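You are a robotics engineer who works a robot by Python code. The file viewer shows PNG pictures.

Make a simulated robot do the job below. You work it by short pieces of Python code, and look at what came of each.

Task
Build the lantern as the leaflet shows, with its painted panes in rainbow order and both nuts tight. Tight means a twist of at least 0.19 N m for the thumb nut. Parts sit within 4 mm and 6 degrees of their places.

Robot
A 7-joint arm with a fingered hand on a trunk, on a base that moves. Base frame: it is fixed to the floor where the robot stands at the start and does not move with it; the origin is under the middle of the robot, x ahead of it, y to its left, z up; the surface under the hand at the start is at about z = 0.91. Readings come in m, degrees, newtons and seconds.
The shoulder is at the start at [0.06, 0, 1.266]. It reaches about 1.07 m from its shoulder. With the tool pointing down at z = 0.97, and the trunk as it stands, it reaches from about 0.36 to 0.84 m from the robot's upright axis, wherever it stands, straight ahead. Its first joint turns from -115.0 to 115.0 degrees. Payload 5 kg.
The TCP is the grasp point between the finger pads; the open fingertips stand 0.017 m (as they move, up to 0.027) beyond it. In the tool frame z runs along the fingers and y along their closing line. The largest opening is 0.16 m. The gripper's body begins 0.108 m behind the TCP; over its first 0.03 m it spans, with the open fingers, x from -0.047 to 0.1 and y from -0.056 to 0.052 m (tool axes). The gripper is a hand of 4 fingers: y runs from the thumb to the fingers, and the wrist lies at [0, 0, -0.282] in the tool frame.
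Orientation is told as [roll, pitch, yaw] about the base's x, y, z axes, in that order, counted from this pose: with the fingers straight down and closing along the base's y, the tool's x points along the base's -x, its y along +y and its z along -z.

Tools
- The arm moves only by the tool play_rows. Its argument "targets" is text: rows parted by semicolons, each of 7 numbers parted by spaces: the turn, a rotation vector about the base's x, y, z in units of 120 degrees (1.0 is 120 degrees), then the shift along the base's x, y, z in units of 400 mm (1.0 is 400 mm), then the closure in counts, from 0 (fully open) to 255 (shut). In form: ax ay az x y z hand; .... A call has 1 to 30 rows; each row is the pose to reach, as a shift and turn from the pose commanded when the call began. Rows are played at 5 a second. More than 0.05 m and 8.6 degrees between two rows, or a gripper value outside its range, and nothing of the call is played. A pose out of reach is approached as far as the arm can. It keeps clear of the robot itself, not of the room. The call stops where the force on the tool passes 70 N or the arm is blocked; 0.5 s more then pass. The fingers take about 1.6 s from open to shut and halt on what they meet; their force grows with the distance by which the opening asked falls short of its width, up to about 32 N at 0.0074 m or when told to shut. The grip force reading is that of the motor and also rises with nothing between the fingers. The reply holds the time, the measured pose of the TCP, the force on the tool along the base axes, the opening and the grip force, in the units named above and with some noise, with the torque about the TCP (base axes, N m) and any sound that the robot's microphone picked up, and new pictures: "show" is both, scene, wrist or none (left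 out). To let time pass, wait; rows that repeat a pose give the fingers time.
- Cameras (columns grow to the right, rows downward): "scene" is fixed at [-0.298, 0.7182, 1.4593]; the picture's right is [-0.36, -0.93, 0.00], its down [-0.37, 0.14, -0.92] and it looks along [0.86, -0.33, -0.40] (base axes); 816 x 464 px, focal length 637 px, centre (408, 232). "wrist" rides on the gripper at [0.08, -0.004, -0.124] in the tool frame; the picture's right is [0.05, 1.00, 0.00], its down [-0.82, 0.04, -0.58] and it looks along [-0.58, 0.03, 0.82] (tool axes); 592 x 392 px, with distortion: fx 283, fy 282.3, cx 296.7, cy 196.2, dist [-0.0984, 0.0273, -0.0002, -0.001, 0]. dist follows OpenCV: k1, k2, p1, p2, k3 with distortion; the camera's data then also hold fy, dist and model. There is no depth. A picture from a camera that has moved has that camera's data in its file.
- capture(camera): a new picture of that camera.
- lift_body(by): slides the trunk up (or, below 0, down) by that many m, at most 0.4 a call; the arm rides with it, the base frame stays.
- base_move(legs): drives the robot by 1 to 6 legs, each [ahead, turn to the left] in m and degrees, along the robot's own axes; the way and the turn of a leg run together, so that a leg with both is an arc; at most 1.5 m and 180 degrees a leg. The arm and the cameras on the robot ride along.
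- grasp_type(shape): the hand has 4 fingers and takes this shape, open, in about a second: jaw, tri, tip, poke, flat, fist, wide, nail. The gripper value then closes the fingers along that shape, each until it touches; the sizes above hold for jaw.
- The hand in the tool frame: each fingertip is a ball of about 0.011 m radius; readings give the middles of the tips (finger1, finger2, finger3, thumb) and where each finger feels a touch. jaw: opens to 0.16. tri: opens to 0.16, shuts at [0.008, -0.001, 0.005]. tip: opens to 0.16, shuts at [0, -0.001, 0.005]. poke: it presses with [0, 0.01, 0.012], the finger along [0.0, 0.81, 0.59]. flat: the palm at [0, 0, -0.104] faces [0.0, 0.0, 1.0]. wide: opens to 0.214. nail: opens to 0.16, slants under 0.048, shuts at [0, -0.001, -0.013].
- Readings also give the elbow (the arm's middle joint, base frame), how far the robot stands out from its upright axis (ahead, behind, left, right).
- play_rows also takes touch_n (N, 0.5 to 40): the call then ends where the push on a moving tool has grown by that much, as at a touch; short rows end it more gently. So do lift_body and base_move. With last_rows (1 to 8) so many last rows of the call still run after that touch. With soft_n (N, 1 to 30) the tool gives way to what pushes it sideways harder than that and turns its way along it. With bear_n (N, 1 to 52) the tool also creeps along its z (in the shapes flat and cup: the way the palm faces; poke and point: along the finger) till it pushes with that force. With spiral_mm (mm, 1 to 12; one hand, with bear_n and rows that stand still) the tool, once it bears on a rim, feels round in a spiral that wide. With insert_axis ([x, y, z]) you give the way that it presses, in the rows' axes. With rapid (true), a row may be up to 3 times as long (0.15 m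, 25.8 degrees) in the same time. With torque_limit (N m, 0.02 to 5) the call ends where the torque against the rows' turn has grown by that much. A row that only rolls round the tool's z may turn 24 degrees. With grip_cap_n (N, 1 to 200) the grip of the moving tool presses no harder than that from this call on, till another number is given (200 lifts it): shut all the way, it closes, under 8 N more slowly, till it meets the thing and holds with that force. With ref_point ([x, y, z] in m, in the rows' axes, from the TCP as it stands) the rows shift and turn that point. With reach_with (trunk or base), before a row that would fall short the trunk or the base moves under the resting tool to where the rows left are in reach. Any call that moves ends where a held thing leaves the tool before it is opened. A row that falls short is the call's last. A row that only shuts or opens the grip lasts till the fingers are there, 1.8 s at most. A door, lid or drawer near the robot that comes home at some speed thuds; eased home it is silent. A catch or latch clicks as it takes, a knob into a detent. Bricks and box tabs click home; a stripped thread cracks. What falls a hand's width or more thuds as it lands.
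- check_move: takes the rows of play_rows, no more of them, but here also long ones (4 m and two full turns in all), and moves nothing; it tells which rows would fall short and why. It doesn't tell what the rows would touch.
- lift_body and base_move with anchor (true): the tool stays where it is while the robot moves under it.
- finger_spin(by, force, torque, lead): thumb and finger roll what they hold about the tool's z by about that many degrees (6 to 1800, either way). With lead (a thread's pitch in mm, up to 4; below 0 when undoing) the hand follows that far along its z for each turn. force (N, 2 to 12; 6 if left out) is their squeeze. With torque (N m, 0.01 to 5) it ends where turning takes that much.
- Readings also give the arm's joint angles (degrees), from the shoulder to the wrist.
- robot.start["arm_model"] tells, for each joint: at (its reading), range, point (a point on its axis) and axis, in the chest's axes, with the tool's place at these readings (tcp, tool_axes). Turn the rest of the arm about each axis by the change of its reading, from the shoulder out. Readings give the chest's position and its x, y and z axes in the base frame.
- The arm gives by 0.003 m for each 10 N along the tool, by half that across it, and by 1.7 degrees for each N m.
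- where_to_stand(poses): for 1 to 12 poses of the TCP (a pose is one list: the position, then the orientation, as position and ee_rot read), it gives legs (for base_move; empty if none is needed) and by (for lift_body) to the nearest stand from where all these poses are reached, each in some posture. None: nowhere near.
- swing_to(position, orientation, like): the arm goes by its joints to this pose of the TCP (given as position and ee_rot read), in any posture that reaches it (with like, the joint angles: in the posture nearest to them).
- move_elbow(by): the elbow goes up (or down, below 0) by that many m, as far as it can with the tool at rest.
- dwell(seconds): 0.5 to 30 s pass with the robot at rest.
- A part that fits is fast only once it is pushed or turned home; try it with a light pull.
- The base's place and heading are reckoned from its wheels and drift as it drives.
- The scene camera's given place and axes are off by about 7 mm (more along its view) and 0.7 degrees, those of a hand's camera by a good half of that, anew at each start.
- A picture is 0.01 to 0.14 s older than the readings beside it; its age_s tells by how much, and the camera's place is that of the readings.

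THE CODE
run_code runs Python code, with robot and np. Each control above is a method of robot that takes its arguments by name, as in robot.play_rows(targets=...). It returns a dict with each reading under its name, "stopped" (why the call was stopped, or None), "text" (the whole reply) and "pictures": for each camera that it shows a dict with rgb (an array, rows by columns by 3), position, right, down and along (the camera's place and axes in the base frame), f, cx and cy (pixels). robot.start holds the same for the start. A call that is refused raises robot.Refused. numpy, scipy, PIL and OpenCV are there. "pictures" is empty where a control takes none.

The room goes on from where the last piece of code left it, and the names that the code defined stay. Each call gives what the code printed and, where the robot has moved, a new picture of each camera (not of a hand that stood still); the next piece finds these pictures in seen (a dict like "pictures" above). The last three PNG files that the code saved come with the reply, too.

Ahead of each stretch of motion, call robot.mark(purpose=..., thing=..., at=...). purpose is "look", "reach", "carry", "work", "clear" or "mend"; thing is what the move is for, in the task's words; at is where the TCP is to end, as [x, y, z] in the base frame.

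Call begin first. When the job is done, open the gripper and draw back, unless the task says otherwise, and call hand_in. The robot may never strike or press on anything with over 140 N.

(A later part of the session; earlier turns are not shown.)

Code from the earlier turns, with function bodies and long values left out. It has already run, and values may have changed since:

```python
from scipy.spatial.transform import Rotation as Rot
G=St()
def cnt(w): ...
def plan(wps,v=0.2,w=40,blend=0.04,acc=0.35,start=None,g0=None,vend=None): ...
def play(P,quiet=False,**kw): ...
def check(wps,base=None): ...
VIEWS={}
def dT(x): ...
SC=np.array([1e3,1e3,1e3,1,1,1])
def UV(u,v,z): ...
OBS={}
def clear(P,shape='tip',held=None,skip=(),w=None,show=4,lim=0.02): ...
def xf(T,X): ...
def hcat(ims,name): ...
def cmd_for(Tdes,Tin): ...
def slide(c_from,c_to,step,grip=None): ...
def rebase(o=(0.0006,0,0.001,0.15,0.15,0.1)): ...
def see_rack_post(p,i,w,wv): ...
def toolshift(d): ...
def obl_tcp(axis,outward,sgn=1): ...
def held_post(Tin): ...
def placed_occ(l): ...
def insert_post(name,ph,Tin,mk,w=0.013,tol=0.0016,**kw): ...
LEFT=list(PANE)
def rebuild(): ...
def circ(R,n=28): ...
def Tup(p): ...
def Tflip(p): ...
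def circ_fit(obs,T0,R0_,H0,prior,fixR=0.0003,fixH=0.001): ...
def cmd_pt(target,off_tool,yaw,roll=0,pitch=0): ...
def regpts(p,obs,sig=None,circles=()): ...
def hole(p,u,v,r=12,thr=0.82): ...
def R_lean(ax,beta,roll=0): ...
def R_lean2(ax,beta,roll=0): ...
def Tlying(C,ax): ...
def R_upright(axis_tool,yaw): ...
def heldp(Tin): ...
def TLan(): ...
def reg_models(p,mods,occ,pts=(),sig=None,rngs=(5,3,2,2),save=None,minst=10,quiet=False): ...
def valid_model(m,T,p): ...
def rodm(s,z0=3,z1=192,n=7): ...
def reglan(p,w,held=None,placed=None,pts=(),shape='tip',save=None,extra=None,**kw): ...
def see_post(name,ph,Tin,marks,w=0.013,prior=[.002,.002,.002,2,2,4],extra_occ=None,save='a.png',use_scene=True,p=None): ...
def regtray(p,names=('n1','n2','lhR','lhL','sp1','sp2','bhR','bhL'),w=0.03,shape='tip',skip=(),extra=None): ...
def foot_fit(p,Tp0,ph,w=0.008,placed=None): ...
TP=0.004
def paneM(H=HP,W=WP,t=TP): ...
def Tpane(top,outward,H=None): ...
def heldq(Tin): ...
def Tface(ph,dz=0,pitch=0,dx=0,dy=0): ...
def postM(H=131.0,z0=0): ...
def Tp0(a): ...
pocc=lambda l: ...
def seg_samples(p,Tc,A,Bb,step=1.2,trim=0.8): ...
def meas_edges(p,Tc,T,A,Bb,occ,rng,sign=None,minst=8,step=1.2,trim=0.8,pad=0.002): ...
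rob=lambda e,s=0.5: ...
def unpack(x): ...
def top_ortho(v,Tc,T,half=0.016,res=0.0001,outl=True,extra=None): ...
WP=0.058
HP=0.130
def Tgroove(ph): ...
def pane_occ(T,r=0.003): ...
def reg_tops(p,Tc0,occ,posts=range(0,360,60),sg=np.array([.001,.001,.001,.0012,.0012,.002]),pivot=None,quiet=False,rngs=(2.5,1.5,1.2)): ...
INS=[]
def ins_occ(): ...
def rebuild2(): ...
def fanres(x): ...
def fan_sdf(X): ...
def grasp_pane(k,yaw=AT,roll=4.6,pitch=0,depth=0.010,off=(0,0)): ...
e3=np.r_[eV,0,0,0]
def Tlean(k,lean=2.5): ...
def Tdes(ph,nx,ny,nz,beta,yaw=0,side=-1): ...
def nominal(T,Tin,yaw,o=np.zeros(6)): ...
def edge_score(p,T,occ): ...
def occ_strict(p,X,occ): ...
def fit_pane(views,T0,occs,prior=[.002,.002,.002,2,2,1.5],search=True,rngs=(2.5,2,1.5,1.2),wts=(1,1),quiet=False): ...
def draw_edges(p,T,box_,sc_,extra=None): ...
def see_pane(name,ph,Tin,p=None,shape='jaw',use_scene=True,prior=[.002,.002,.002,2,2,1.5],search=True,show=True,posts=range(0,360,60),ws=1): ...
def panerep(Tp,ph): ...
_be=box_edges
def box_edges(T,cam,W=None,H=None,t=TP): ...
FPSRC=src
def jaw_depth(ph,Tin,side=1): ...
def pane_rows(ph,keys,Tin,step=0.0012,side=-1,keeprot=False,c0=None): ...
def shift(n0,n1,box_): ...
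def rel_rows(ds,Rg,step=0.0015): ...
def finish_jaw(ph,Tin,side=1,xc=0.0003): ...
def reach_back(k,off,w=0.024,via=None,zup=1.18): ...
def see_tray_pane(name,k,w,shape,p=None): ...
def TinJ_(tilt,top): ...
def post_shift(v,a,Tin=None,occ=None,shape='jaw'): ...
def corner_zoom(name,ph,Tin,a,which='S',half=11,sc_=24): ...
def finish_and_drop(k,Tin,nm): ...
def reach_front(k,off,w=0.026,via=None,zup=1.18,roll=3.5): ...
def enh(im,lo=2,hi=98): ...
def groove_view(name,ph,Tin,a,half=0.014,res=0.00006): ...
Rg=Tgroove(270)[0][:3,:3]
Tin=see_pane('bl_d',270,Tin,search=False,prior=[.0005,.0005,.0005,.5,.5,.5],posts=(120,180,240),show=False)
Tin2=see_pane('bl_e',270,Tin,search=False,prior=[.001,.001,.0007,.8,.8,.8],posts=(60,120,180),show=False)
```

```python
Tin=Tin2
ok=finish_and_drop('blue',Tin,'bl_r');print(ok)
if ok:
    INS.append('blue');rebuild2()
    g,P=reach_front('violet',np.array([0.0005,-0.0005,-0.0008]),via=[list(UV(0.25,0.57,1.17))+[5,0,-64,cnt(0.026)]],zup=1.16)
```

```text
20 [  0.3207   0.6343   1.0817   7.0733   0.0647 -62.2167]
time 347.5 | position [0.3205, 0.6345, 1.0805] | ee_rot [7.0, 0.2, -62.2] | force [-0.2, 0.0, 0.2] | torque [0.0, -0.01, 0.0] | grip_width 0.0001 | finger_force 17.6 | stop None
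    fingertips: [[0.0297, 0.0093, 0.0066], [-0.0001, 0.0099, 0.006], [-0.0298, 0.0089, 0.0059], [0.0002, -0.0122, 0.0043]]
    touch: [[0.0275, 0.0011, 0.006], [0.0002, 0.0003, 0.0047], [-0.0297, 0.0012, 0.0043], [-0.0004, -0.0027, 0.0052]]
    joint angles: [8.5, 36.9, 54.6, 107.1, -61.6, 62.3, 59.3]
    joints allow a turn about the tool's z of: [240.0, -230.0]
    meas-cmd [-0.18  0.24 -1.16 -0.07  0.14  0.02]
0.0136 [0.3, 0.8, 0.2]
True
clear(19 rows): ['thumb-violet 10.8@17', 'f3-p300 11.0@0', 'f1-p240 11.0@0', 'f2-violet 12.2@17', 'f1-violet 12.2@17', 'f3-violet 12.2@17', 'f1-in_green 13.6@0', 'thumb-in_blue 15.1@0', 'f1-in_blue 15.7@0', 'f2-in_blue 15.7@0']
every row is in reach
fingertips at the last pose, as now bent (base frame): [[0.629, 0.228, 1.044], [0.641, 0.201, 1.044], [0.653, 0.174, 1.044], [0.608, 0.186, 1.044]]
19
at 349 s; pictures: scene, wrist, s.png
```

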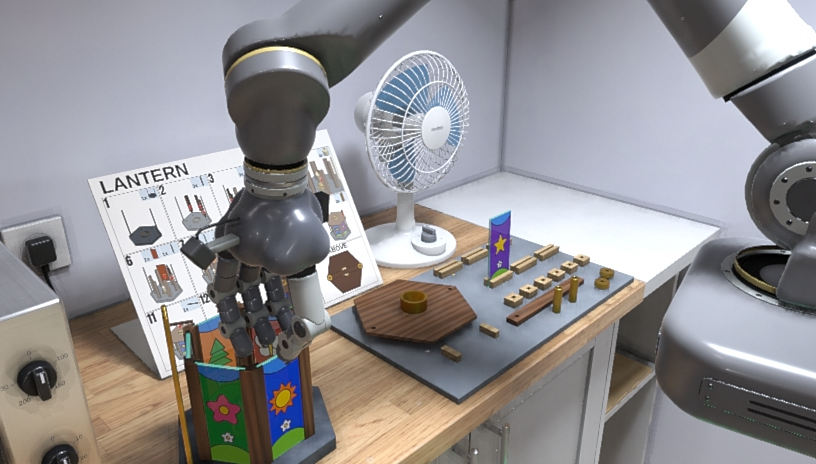

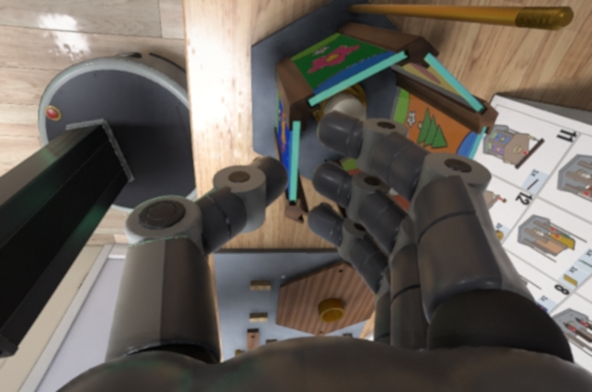

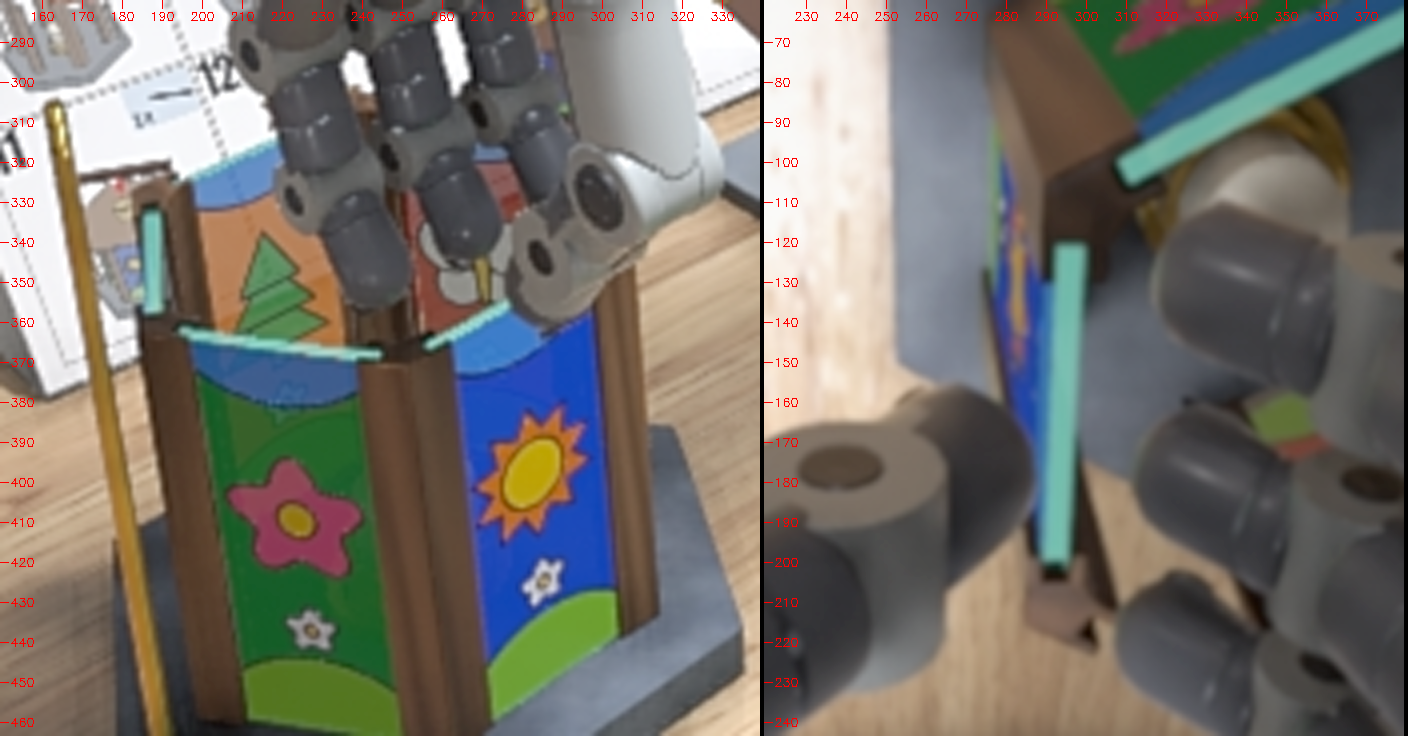

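```python
clear(P,'jaw',show=4,lim=0.05,skip=[k for k in OBS if not k.startswith('rod')])
robot.mark(purpose='reach',thing='violet pane',at=g[:3].round(4).tolist())
r=play(P)
Tp,Ti=see_tray_pane('vi_at','violet',0.026,'jaw')
```

```text
clear(19 rows): ['f1-rod0 29.2@5', 'f3-rod0 29.2@4', 'f2-rod0 29.3@4', 'f1-rod180 44.5@0']
time 353.1 | position [0.6246, 0.1941, 1.0479] | ee_rot [3.6, 0.1, -65.6] | force [-0.1, 0.2, 0.1] | torque [-0.01, 0.0, 0.03] | grip_width 0.025 | finger_force 0.1 | stop None
    fingertips: [[0.0305, 0.0229, 0.0067], [-0.0002, 0.024, 0.0069], [-0.03, 0.023, 0.0053], [0.0002, -0.0264, 0.0041]]
    joint angles: [72.3, 37.3, 53.1, 112.1, -54.5, 54.7, -0.2]
    joints allow a turn about the tool's z of: [310.0, -180.0]
    meas-cmd [-0.14  0.41 -1.23  0.1   0.1   0.07]
reg [-0.23  1.17 -0.15] [ 0.   -0.01 -0.01] {'sp1': (0.0, -0.0), 'sp2': (0.0, 0.1)}
o [ 1.02  0.68 -1.    0.1   0.09  0.08]
pane fit [(255, 0.21)]
top in tool [-0.2 -1.3 -5.1] tilt [-0.05  5.86] yaw 0.2 moved [-0.   0.7  0.9] lean 2.27
map top in tool [-0.8 -1.6 -4.2]
at 353 s; pictures: scene, wrist, a.png
```

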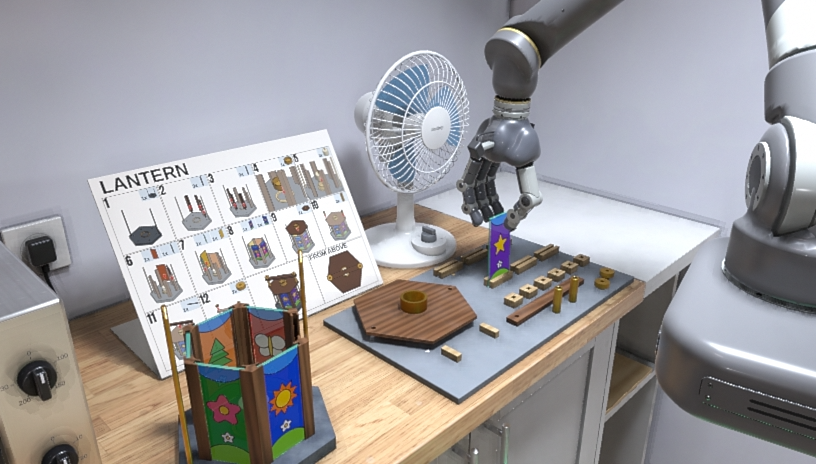

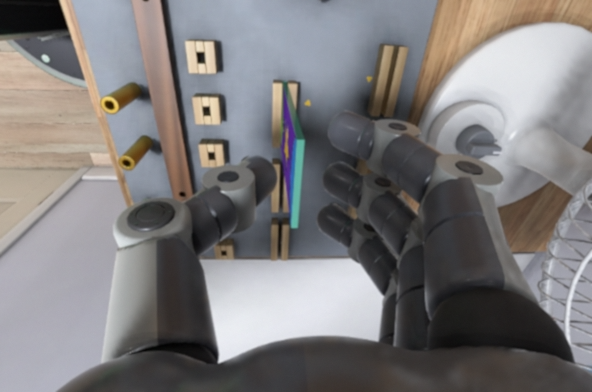

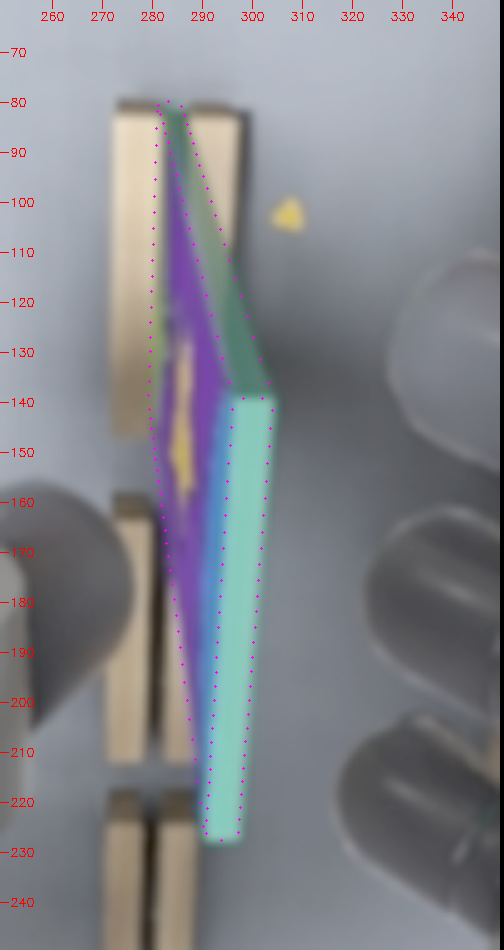

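```python
c=toolshift([0,-0.0008,0])
r=play([list(c)+[G.grip],list(c)+[255]],grip_cap_n=18)
Tin=TinJ_(6.5,[0.0003,0.0006,-0.0068]);LEFT.remove('violet');rebuild2()
ce=nominal(Tdes(330,0.0013,0,0.0055,-4,side=1),Tin,-2,np.array([0.0012,0.0005,-0.0015,0,0,0]));print(ce.round(4))
a=G.cmd.copy()
wps=[list(a+[0,0,0.045,0,0,0]),list(UV(0.03,0.60,1.19))+[5,0,-50],list(UV(0.33,0.545,1.228))+[6,-4,-5],list(ce-0.008*e3+[0,0,0.032,0,0,0]),list(ce)]
P=plan(wps,v=0.21,w=41,blend=[0.02,0.07,0.04,0.018],acc=0.3)
clear(P,'jaw',held=heldq(Tin),w=0.003,show=12,lim=0.04);check(wps);print(len(P))
cf=nominal(Tdes(330,0,0,-0.107,0,side=1),Tin,-2);print(G.last['elbow'])
```

```text
time 354.8 | position [0.6247, 0.194, 1.0478] | ee_rot [3.6, 0.1, -65.6] | force [-0.6, -0.7, 0.3] | torque [0.03, 0.01, 0.03] | grip_width 0.0 | finger_force 18.0 | stop None
    fingertips: [[0.03, 0.0098, 0.006], [0.0004, 0.0099, 0.0069], [-0.0293, 0.0098, 0.0058], [0.0, -0.0136, 0.0049]]
    touch: [[0.0284, 0.0007, 0.0048], [-0.0004, 0.0011, 0.0065], [-0.0303, 0.0015, 0.0057], [0.0, -0.003, 0.0061]]
    joint angles: [72.3, 37.3, 53.1, 112.1, -54.5, 54.7, -0.2]
    joints allow a turn about the tool's z of: [310.0, -180.0]
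    meas-cmd [ 0.69  0.63 -1.28  0.1   0.1   0.07]
[ 0.3661  0.6016  1.1951  6.5    -4.     -1.7906]
clear(18 rows): ['held-p300 6.2@17', 'held-p0 9.9@17', 'held-counter 10.3@0', 'held-in_blue 13.9@17', 'held-in_red 16.5@17', 'held-rod0 16.7@17']
every row is in reach
fingertips at the last pose, as now bent (base frame): [[0.337, 0.613, 1.188], [0.367, 0.613, 1.189], [0.397, 0.611, 1.192], [0.367, 0.589, 1.189]]
18
[0.3388, 0.0053, 1.557]
at 355 s; pictures: scene, wrist
```

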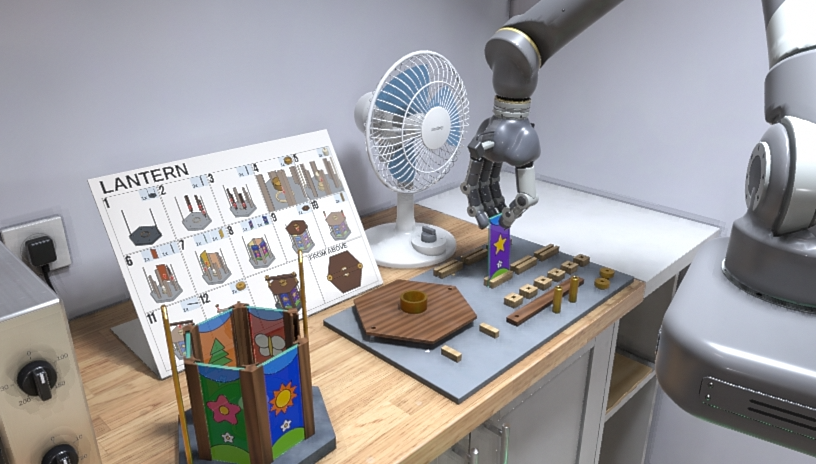

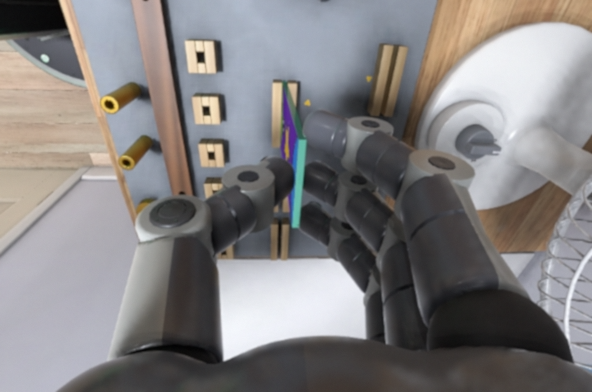

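```python
print('post 300 top shift px',shift('or_at','vi_at',(300,334,311,350)),'post 0',shift('or_at','vi_at',(290,305,301,325)))
robot.mark(purpose='carry',thing='violet pane',at=cf[:3].round(4).tolist())
r=play(P)
Tin=see_pane('vi_a',330,Tin)
hcat([groove_view('vi_a',330,Tin,300),groove_view('vi_a',330,Tin,0),corner_zoom('vi_a',330,Tin,300,'S',10,16),corner_zoom('vi_a',330,Tin,0,'S',10,16)],'b.png')
```

```text
post 300 top shift px [ 0.02 -0.05  1.   -0.05] post 0 [ 0.05 -0.06  0.99  1.36]
time 358.9 | position [0.3642, 0.6019, 1.1955] | ee_rot [6.4, -4.0, -2.0] | force [-0.7, -0.7, -1.9] | torque [-0.01, 0.0, 0.02] | grip_width 0.0 | finger_force 17.9 | stop None
    fingertips: [[0.0301, 0.0087, 0.0057], [-0.0004, 0.0093, 0.0071], [-0.03, 0.0089, 0.0058], [0.0001, -0.0118, 0.0044]]
    touch: [[0.0264, 0.0024, 0.0058], [0.0003, 0.001, 0.0053], [-0.0298, 0.0009, 0.0051], [0.0003, -0.001, 0.0049]]
    joint angles: [29.4, 30.8, 72.2, 104.5, -56.6, 73.1, -17.6]
    joints allow a turn about the tool's z of: [210.0, -160.0]
    meas-cmd [-1.86  0.3   0.37 -0.1   0.   -0.21]
tops [ 0.43 -0.21 -1.33] [-0.02 -0.    0.02] [(0, 15), (180, 47), (240, 58), (300, 52)]
pane fit [(277, 0.22), (212, 0.33)]
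corner at 0 [ 1.57 -0.16  9.94] at 300 [ 1.53 -0.68  7.83] top [  6.3  -0.9 138.8] rot [ 0.18  2.09 -0.52]
in hand [  2.79 -14.22 121.7 ] tilt [-1.97  6.57] o [ 0.85  1.33 -0.62 -0.1  -0.06 -0.17]
at 359 s; pictures: scene, wrist, a.png, b.png
```

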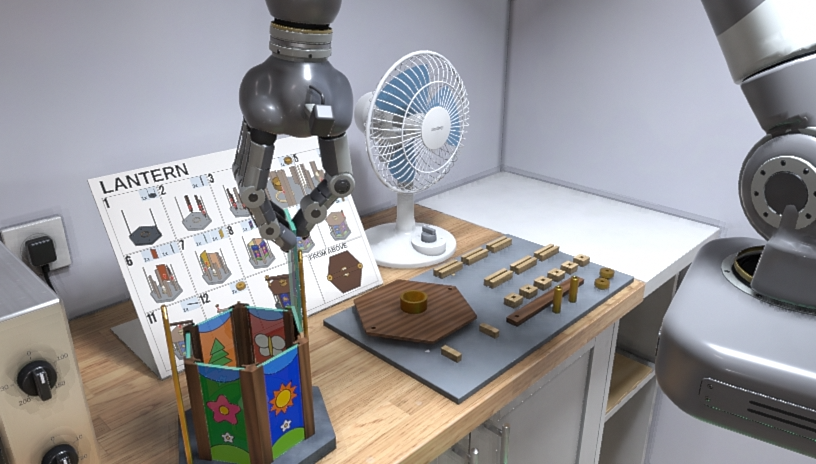

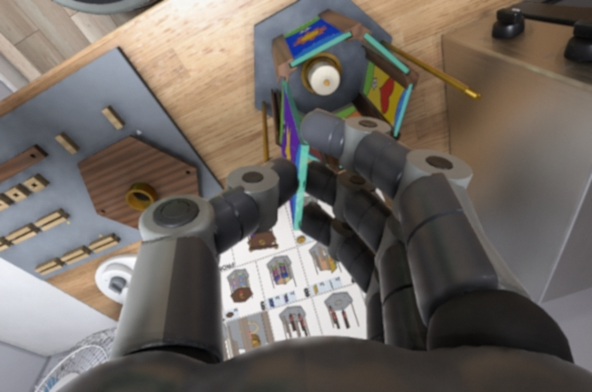

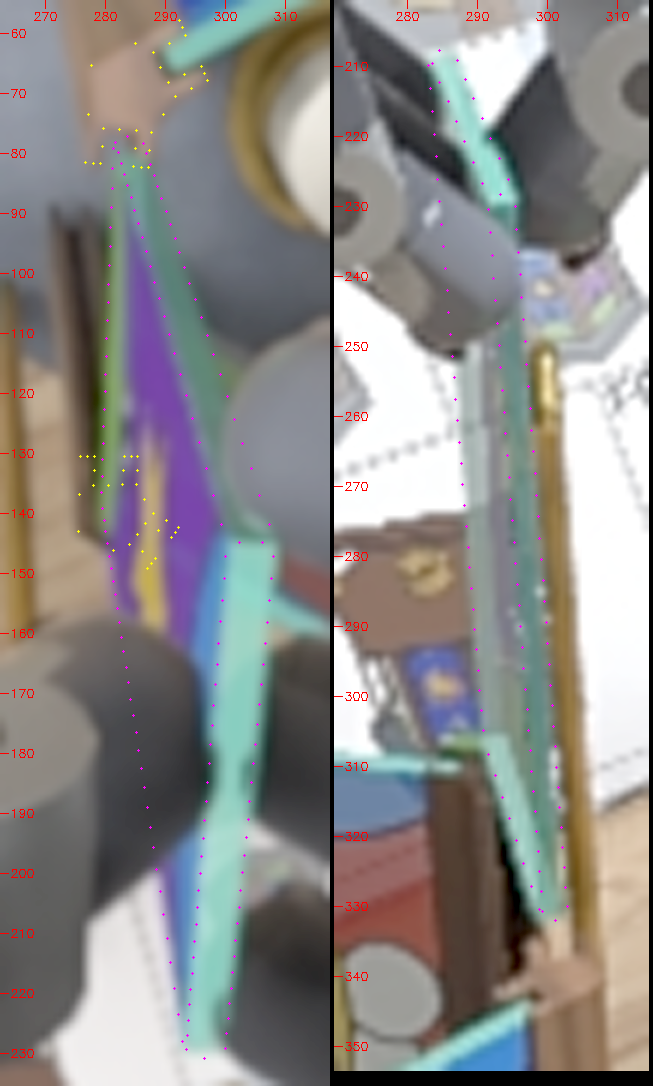

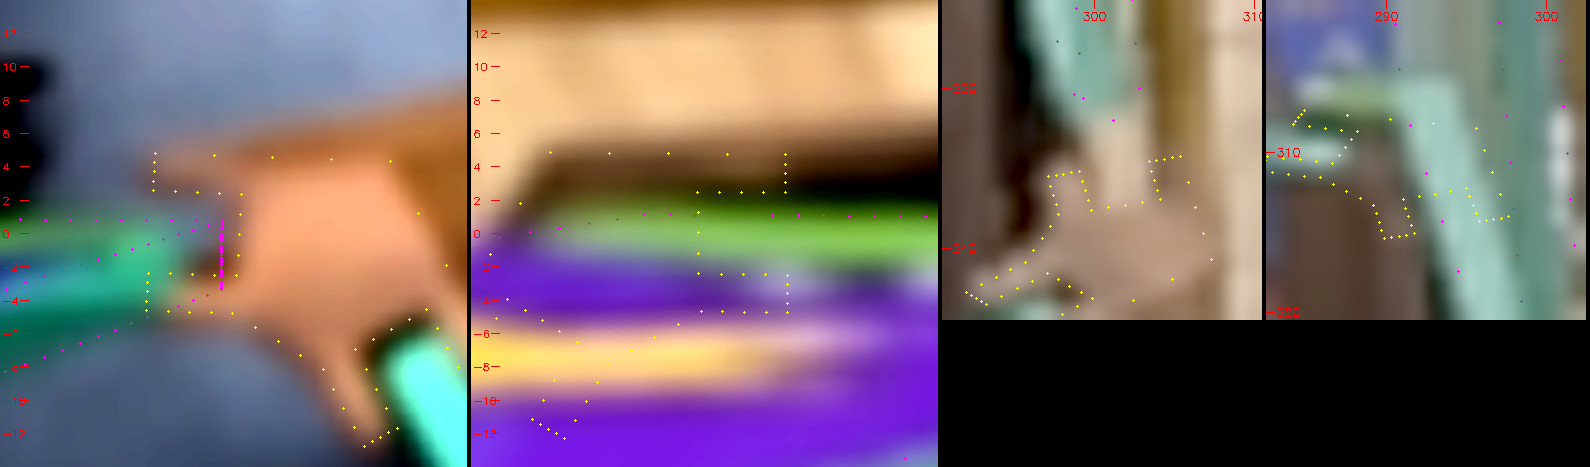

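```python
src=FPSRC.replace("k=~occ_strict(p,xf(Tx(x),m[0]),oc);D.append((p,Tc,[a[k] for a in m],w))","k=~occ_strict(p,xf(Tx(x),m[0]),oc);m=[a[k] for a in m];m[3]=m[3]*np.where(np.abs(m[0][:,1])<0.00195,2.5,1);D.append((p,Tc,m,w))").replace("step=1.5,trim=1.0","step=1.2,trim=0.8")
exec(src)
T_=TinJ_(6.57,[-0.0018,0.0007,-0.0075]);T_[:3,:3]=Tin[:3,:3]@Rot.from_euler('y',-1.6,degrees=True).as_matrix() if 0 else T_[:3,:3]
Tin=see_pane('vi_a',330,T_,p=VIEWS['vi_a'],search=False,prior=[.0015,.001,.001,1,1,1])
hcat([groove_view('vi_a',330,Tin,300),groove_view('vi_a',330,Tin,0),corner_zoom('vi_a',330,Tin,300,'S',10,16),corner_zoom('vi_a',330,Tin,0,'S',10,16)],'b.png')
```

```text
tops [ 0.36 -0.52 -0.78] [-0.02 -0.    0.03] [(0, 14), (180, 47), (240, 58), (300, 55)]
pane fit [(346, 0.23), (268, 0.33)]
corner at 0 [0.91 0.05 9.18] at 300 [ 0.87 -0.51  7.06] top [  5.6  -0.8 138. ] rot [ 0.22  2.1  -0.56]
in hand [  2.16 -14.23 123.08] tilt [-1.96  6.6 ] o [ 0.78  1.02 -0.06 -0.1  -0.06 -0.16]
at 359 s; pictures: a.png, b.png
```

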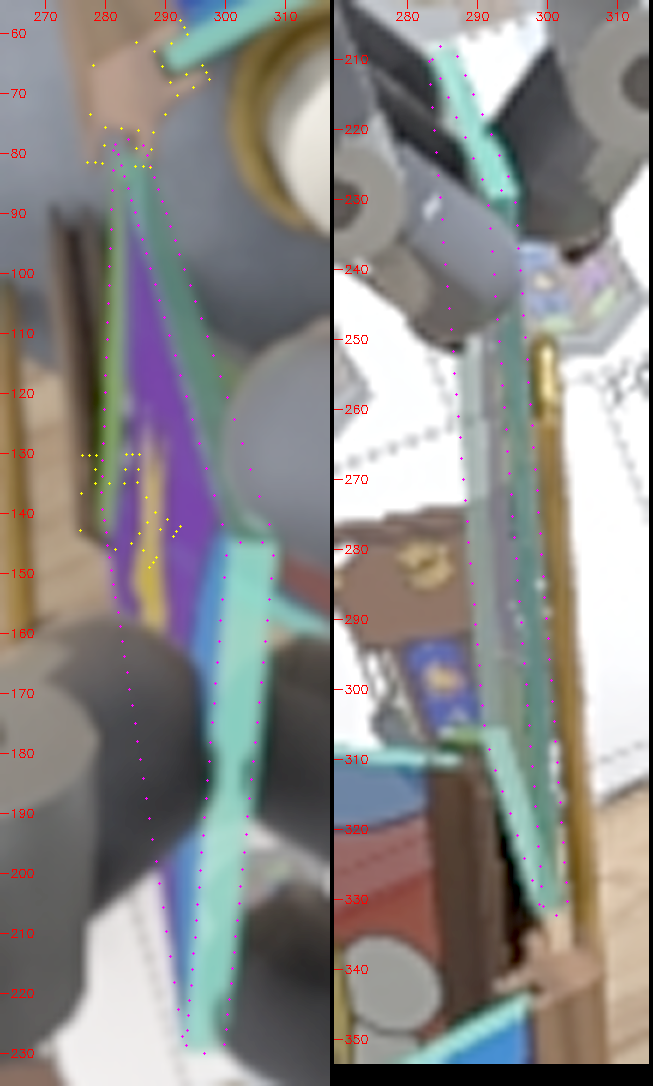

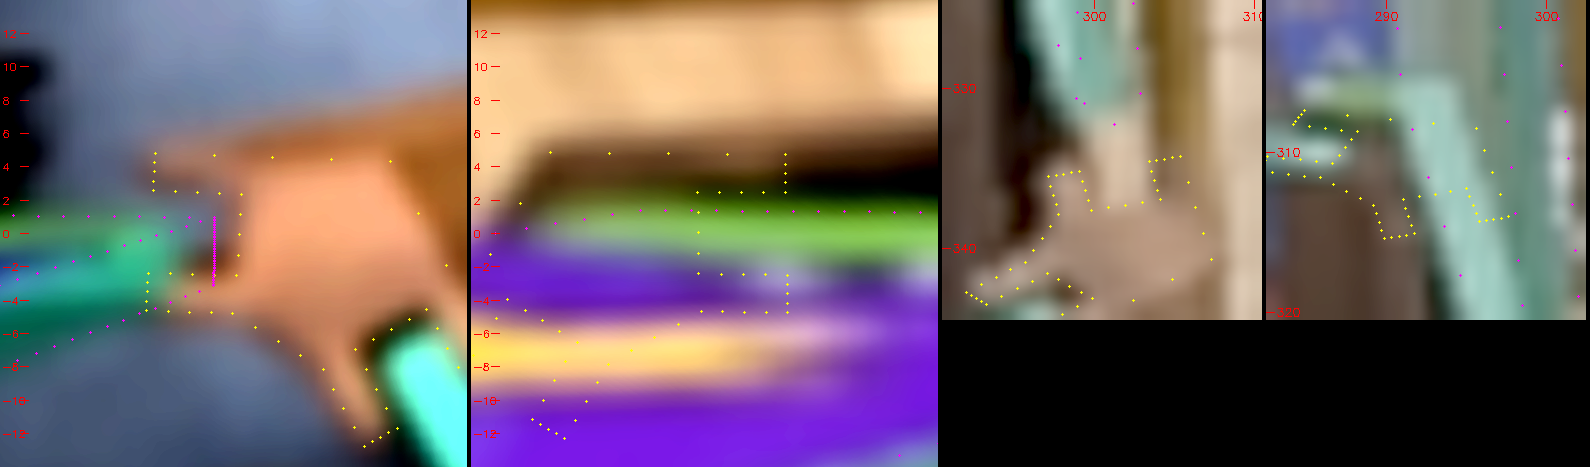

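```python
def box_edges(T,cam,W=None,H=None,t=TP):
    A,Bb=_be(T,cam,W,H,t);W=WP if W is None else W
    c=xf(np.linalg.inv(T),np.array(cam))
    if c[1]<-0.02 and np.linalg.norm(c)>0.45:
        A=np.r_[A,[[-W/2,t/2,0],[-np.sign(c[0])*W/2,-t/2,0]]];Bb=np.r_[Bb,[[W/2,t/2,0],[-np.sign(c[0])*W/2,t/2,0]]]
    return A,Bb
T_=Tin.copy();Pv=np.eye(4);Pv[2,3]=HP;T_=T_@Pv@dT(np.r_[-0.0006,0,0,0,np.radians(1.1),0])@np.linalg.inv(Pv);print(T_[:3,3],np.degrees(T_[:2,2]))
Tin=see_pane('vi_a',330,T_,p=VIEWS['vi_a'],search=False,prior=[.0015,.001,.001,1,1,1])
hcat([groove_view('vi_a',330,Tin,300),groove_view('vi_a',330,Tin,0),corner_zoom('vi_a',330,Tin,300,'S',10,16),corner_zoom('vi_a',330,Tin,0,'S',10,16)],'b.png')
```

```text
[-0.00092968 -0.01425916  0.12315456] [-0.86081413  6.61219831]
tops [ 0.36 -0.51 -0.78] [-0.02 -0.    0.03] [(0, 14), (180, 47), (240, 58), (300, 54)]
pane fit [(345, 0.24), (285, 0.36)]
corner at 0 [-0.17  0.04  9.13] at 300 [-0.23 -0.58  6.61] top [  5.4  -0.8 137.7] rot [ 0.23  2.48 -0.62]
in hand [  1.1  -14.23 123.4 ] tilt [-1.57  6.61] o [ 0.78  1.02 -0.07 -0.1  -0.06 -0.16]
at 359 s; pictures: a.png, b.png
```

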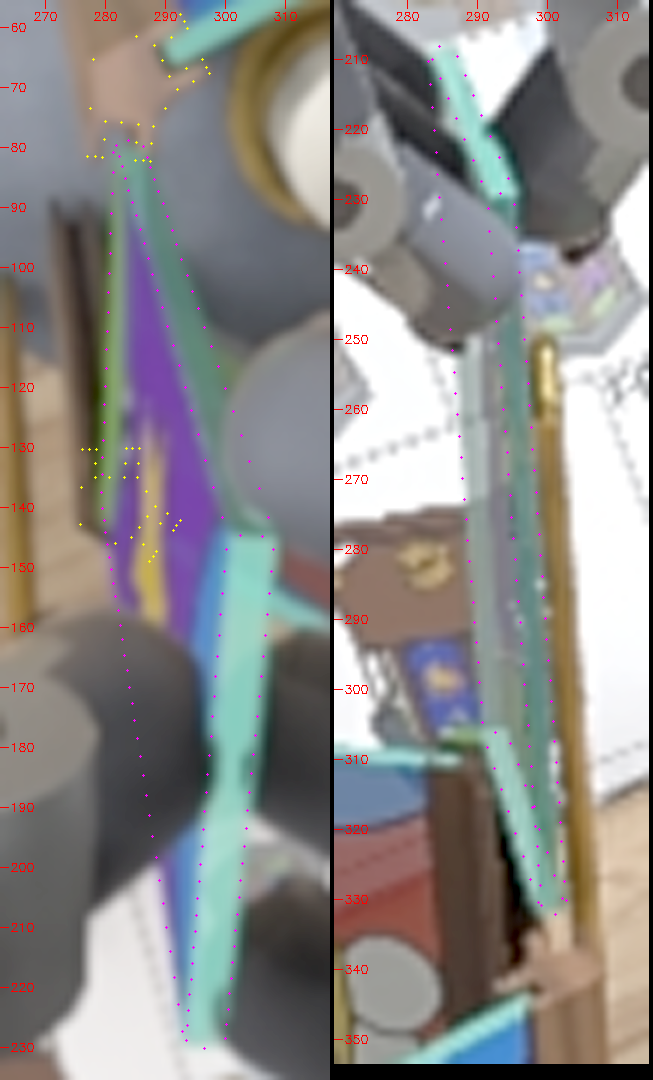

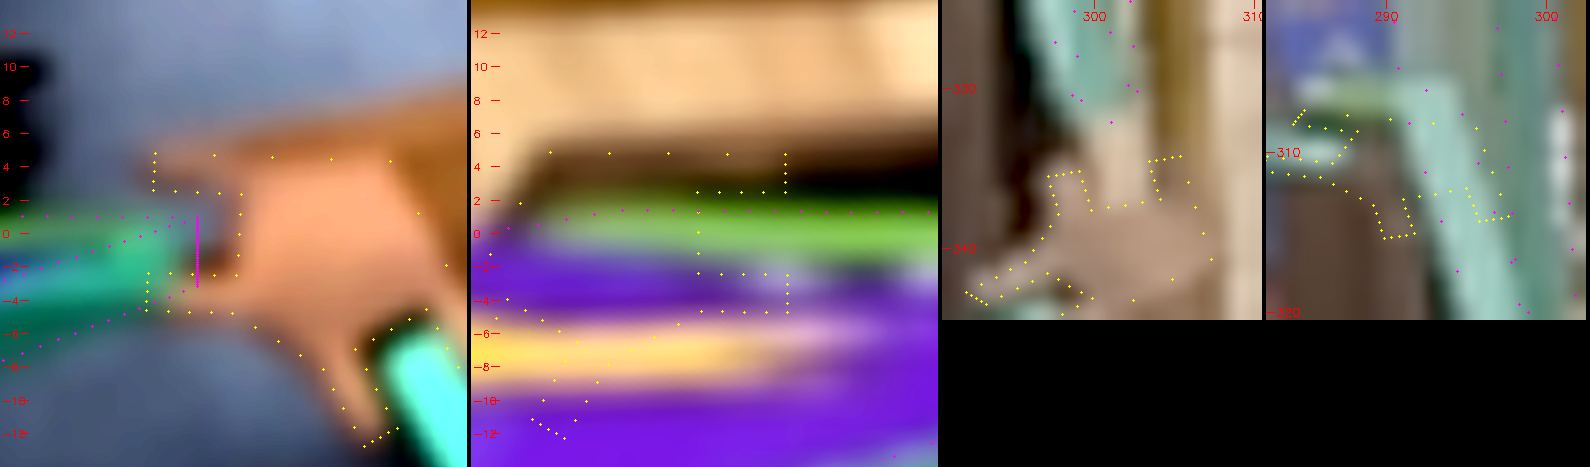

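```python
c=cmd_for(Tdes(330,0.0003,-0.0001,0.0021,-3.9,yaw=0,side=1),Tin);print(((c-G.cmd)*SC).round(2))
r=play(slide(G.cmd,c,0.0016,255))
Tin=see_pane('vi_b',330,Tin,search=False,prior=[.0005,.0005,.0005,.5,.5,.5],posts=(180,240,300),show=False)
hcat([groove_view('vi_b',330,Tin,300),groove_view('vi_b',330,Tin,0),corner_zoom('vi_b',330,Tin,300,'S',10,16),corner_zoom('vi_b',330,Tin,0,'S',10,16)],'b.png')
```

```text
[-3.05 -0.62 -4.02  0.2  -1.42  0.61]
time 360.2 | position [0.3645, 0.6018, 1.1912] | ee_rot [6.6, -5.4, -1.5] | force [-0.2, 0.3, -1.1] | torque [0.01, 0.02, 0.0] | grip_width 0.0 | finger_force 18.2 | stop None
    fingertips: [[0.0301, 0.0087, 0.0057], [-0.0004, 0.0093, 0.0071], [-0.03, 0.0089, 0.0058], [0.0001, -0.0118, 0.0044]]
    touch: [[0.0258, 0.0012, 0.006], [-0.0002, 0.0013, 0.0056], [-0.03, 0.0011, 0.0054], [0.0001, -0.002, 0.005]]
    joint angles: [29.0, 30.3, 71.8, 105.6, -57.4, 71.9, -16.3]
    joints allow a turn about the tool's z of: [200.0, -160.0]
    meas-cmd [ 1.49  0.81  0.1  -0.1   0.02 -0.32]
tops [ 0.34 -0.18 -0.36] [-0.01 -0.01 -0.01] [(180, 44), (240, 60), (300, 53)]
pane fit [(340, 0.3), (277, 0.39)]
corner at 0 [-3.54 -0.39  5.19] at 300 [-3.69 -0.65  1.09] top [  5.6  -0.5 132.8] rot [-0.01  4.05 -0.26]
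in hand [  0.17 -14.12 124.3 ] tilt [-1.38  6.6 ] o [ 3.26  1.17 -0.21 -0.1  -0.02 -0.35]
at 360 s; pictures: scene, wrist, b.png
```

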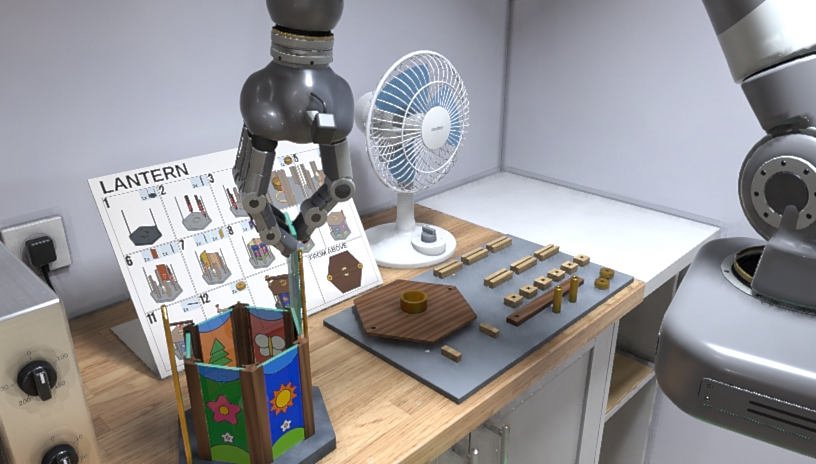

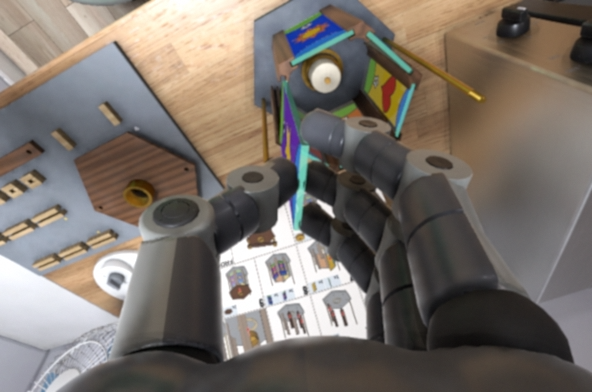

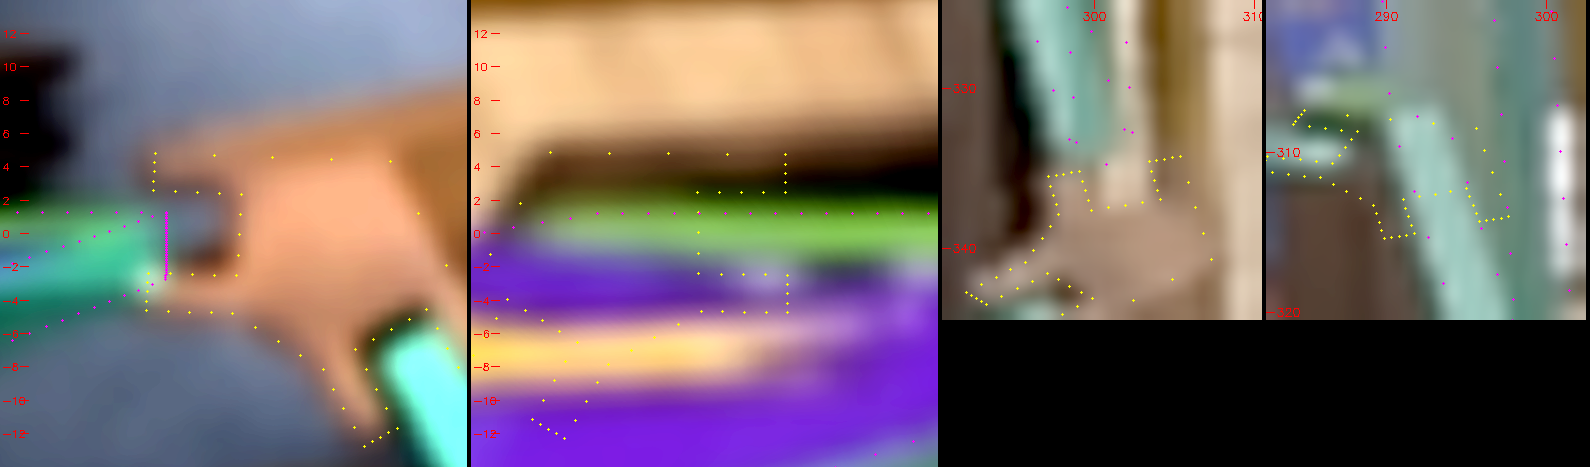

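```python
Rg=Tgroove(330)[0][:3,:3]
r=play(rel_rows([(0.0021,0.0005,0.0)],Rg,step=0.0012),quiet=True)
Tin=see_pane('vi_c',330,Tin,search=False,prior=[.0005,.0005,.0005,.5,.5,.5],posts=(180,240,300),show=False)
hcat([groove_view('vi_c',330,Tin,300),groove_view('vi_c',330,Tin,0),corner_zoom('vi_c',330,Tin,300,'S',10,16),corner_zoom('vi_c',330,Tin,0,'S',10,16)],'b.png')
```

```text
tops [ 0.27 -0.34 -0.06] [-0.01 -0.01 -0.01] [(180, 45), (240, 60), (300, 50)]
pane fit [(335, 0.29), (282, 0.23)]
corner at 0 [-1.71  0.52  5.38] at 300 [-1.87  0.01  1.15] top [  7.7   0.9 132.9] rot [-0.29  4.18 -0.49]
in hand [ -0.56 -13.81 124.94] tilt [-1.25  6.43] o [ 2.72  0.33  0.45 -0.   -0.02 -0.44]
at 361 s; pictures: scene, wrist, b.png
```

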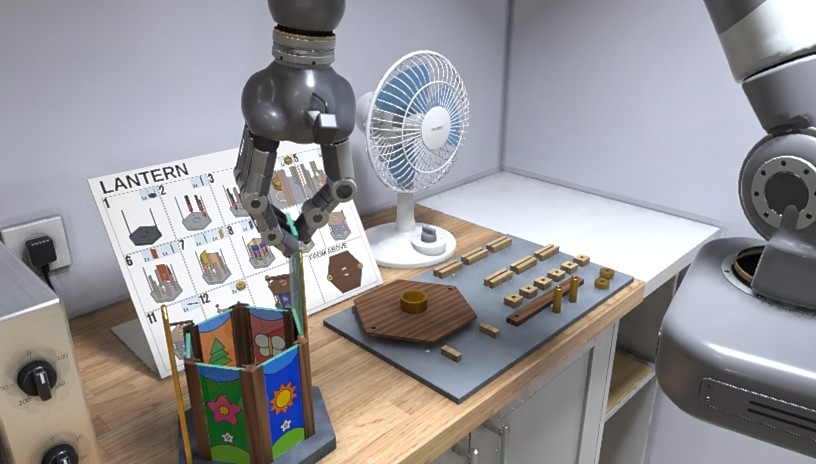

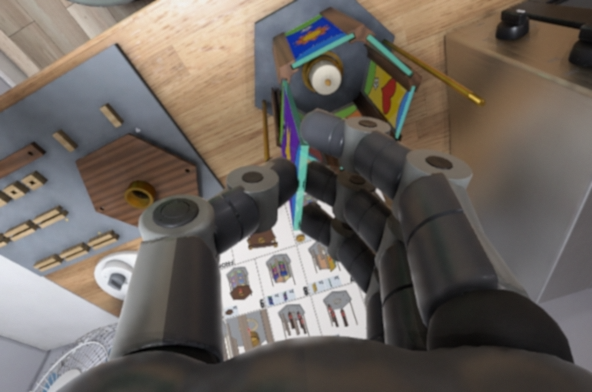

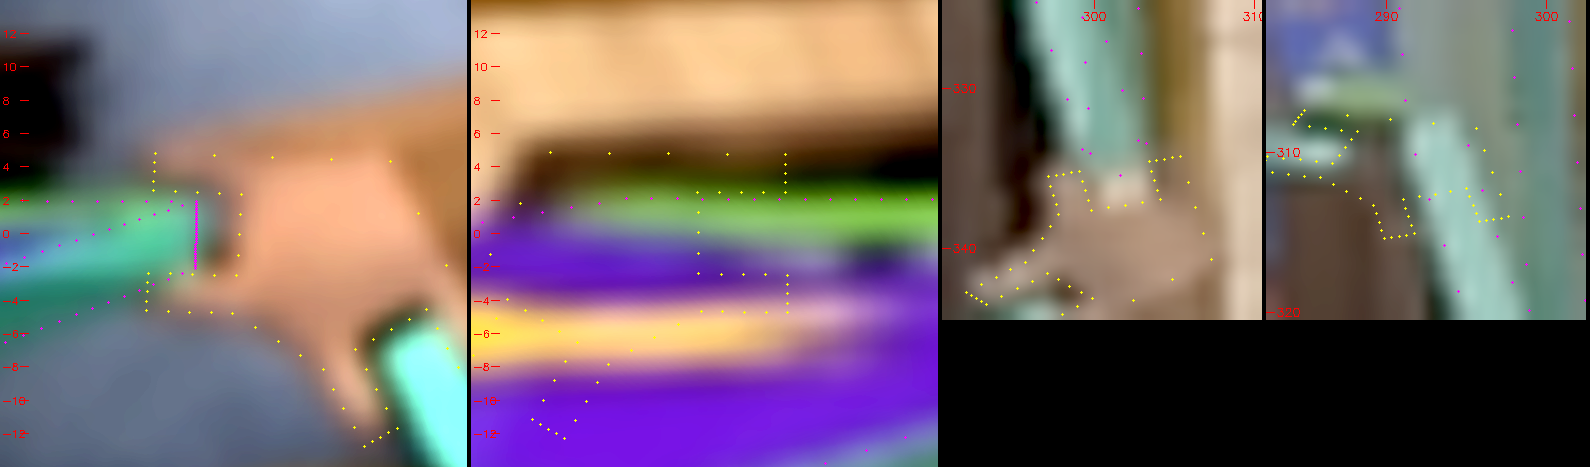

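```python
r=play(rel_rows([(0.0003,0,-0.0031),(0.0028,0,-0.0038),(0.0028,0,-0.0095)],Rg),touch_n=2.5)
Tin2=see_pane('vi_d',330,Tin,search=False,prior=[.001,.001,.0007,.8,.8,.8],posts=(120,180,240),show=False)
hcat([groove_view('vi_d',330,Tin2,300),groove_view('vi_d',330,Tin2,0),corner_zoom('vi_d',330,Tin2,300,'S',10,16),corner_zoom('vi_d',330,Tin2,0,'S',10,16)],'b.png')
```

```text
time 363.0 | position [0.3595, 0.6021, 1.1807] | ee_rot [6.5, -5.4, -1.5] | force [-0.9, -0.1, -1.2] | torque [0.0, 0.01, -0.01] | grip_width 0.0 | finger_force 18.4 | stop None
    fingertips: [[0.0301, 0.0077, 0.006], [-0.0004, 0.0093, 0.0071], [-0.03, 0.0089, 0.0058], [0.0001, -0.0118, 0.0044]]
    touch: [[0.0253, 0.0019, 0.0062], [-0.0004, 0.0009, 0.0058], [-0.0301, 0.0011, 0.0048], [-0.0003, -0.0031, 0.0047]]
    joint angles: [28.8, 31.2, 72.1, 106.9, -58.7, 70.9, -14.1]
    joints allow a turn about the tool's z of: [200.0, -160.0]
    meas-cmd [ 1.41  1.46 -0.9  -0.2   0.02 -0.32]
tops [ 0.98 -0.09 -0.35] [-0.01 -0.02 -0.01] [(180, 46), (240, 61)]
pane fit [(339, 0.24), (280, 0.24)]
corner at 0 [ 2.48  0.32 -5.15] at 300 [ 2.36 -0.01 -8.85] top [1.070e+01 1.000e-01 1.227e+02] rot [ 0.01  3.66 -0.33]
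in hand [  1.38 -14.15 123.66] tilt [-1.77  6.52] o [ 3.4   1.33 -1.35 -0.2  -0.01 -0.36]
at 363 s; pictures: scene, wrist, b.png
```

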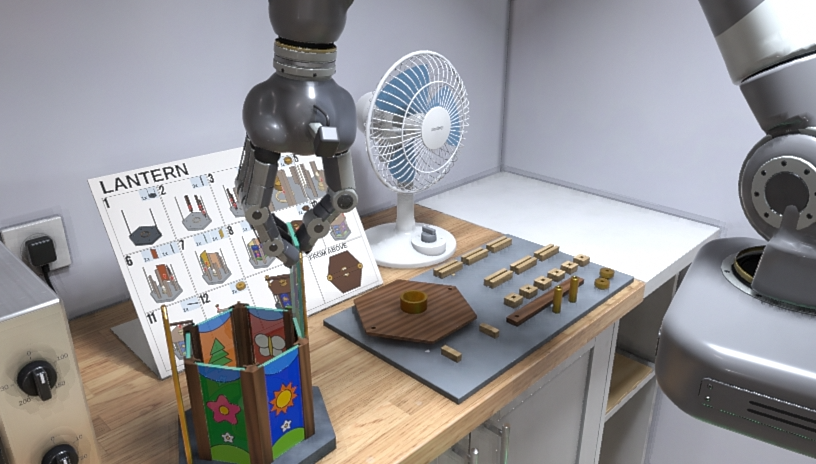

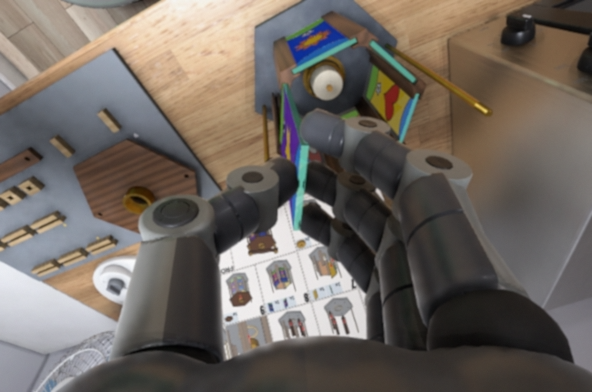

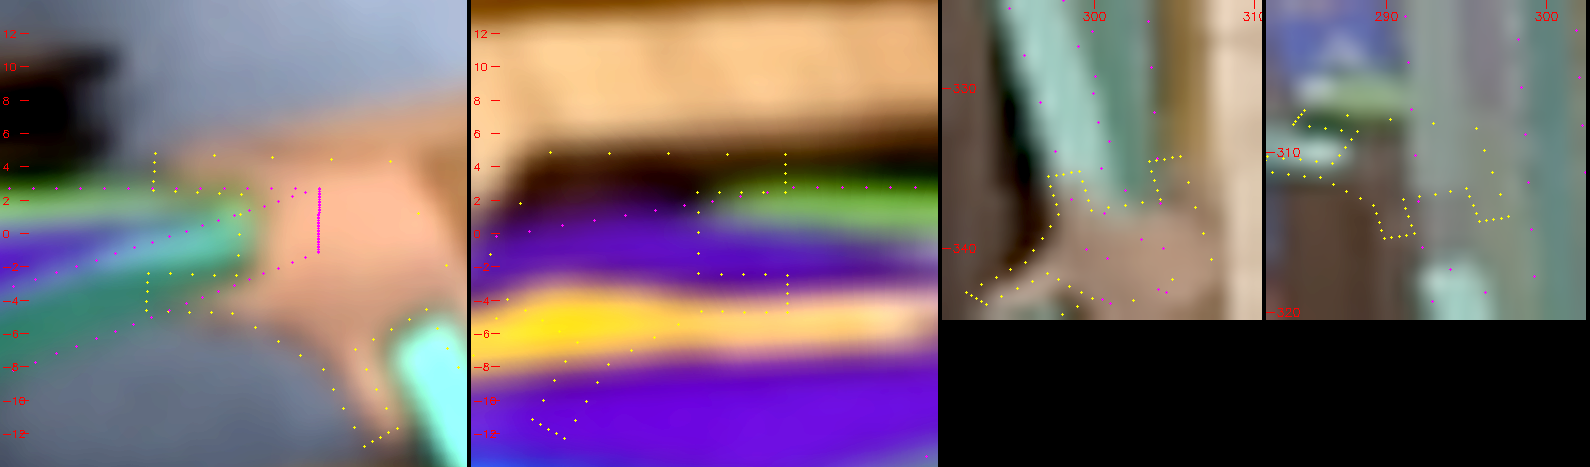

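```python
ok=finish_and_drop('violet',Tin,'vi_r');print(ok)
if ok: INS.append('violet');rebuild2()
```

```text
20 [ 0.3676  0.6001  1.0836  6.6433 -1.2397 -0.7592]
time 367.9 | position [0.3677, 0.5998, 1.084] | ee_rot [6.7, -1.3, -0.8] | force [0.7, -0.6, 0.2] | torque [-0.03, 0.0, 0.01] | grip_width 0.0 | finger_force 17.7 | stop None
    fingertips: [[0.0301, 0.0077, 0.006], [-0.0004, 0.0093, 0.0071], [-0.03, 0.0089, 0.0058], [0.0001, -0.0118, 0.0044]]
    touch: [[0.0259, 0.002, 0.0057], [-0.0005, 0.0011, 0.0057], [-0.0299, 0.0008, 0.0057], [0.0001, -0.0027, 0.0054]]
    joint angles: [25.3, 40.7, 64.7, 110.0, -62.6, 61.0, -8.5]
    joints allow a turn about the tool's z of: [320.0, -160.0]
    meas-cmd [ 0.1  -0.35  0.38  0.06 -0.06 -0.04]
0.014 [0.1, 0.6, 0.5]
True
at 369 s; pictures: scene, wrist, s.png
```

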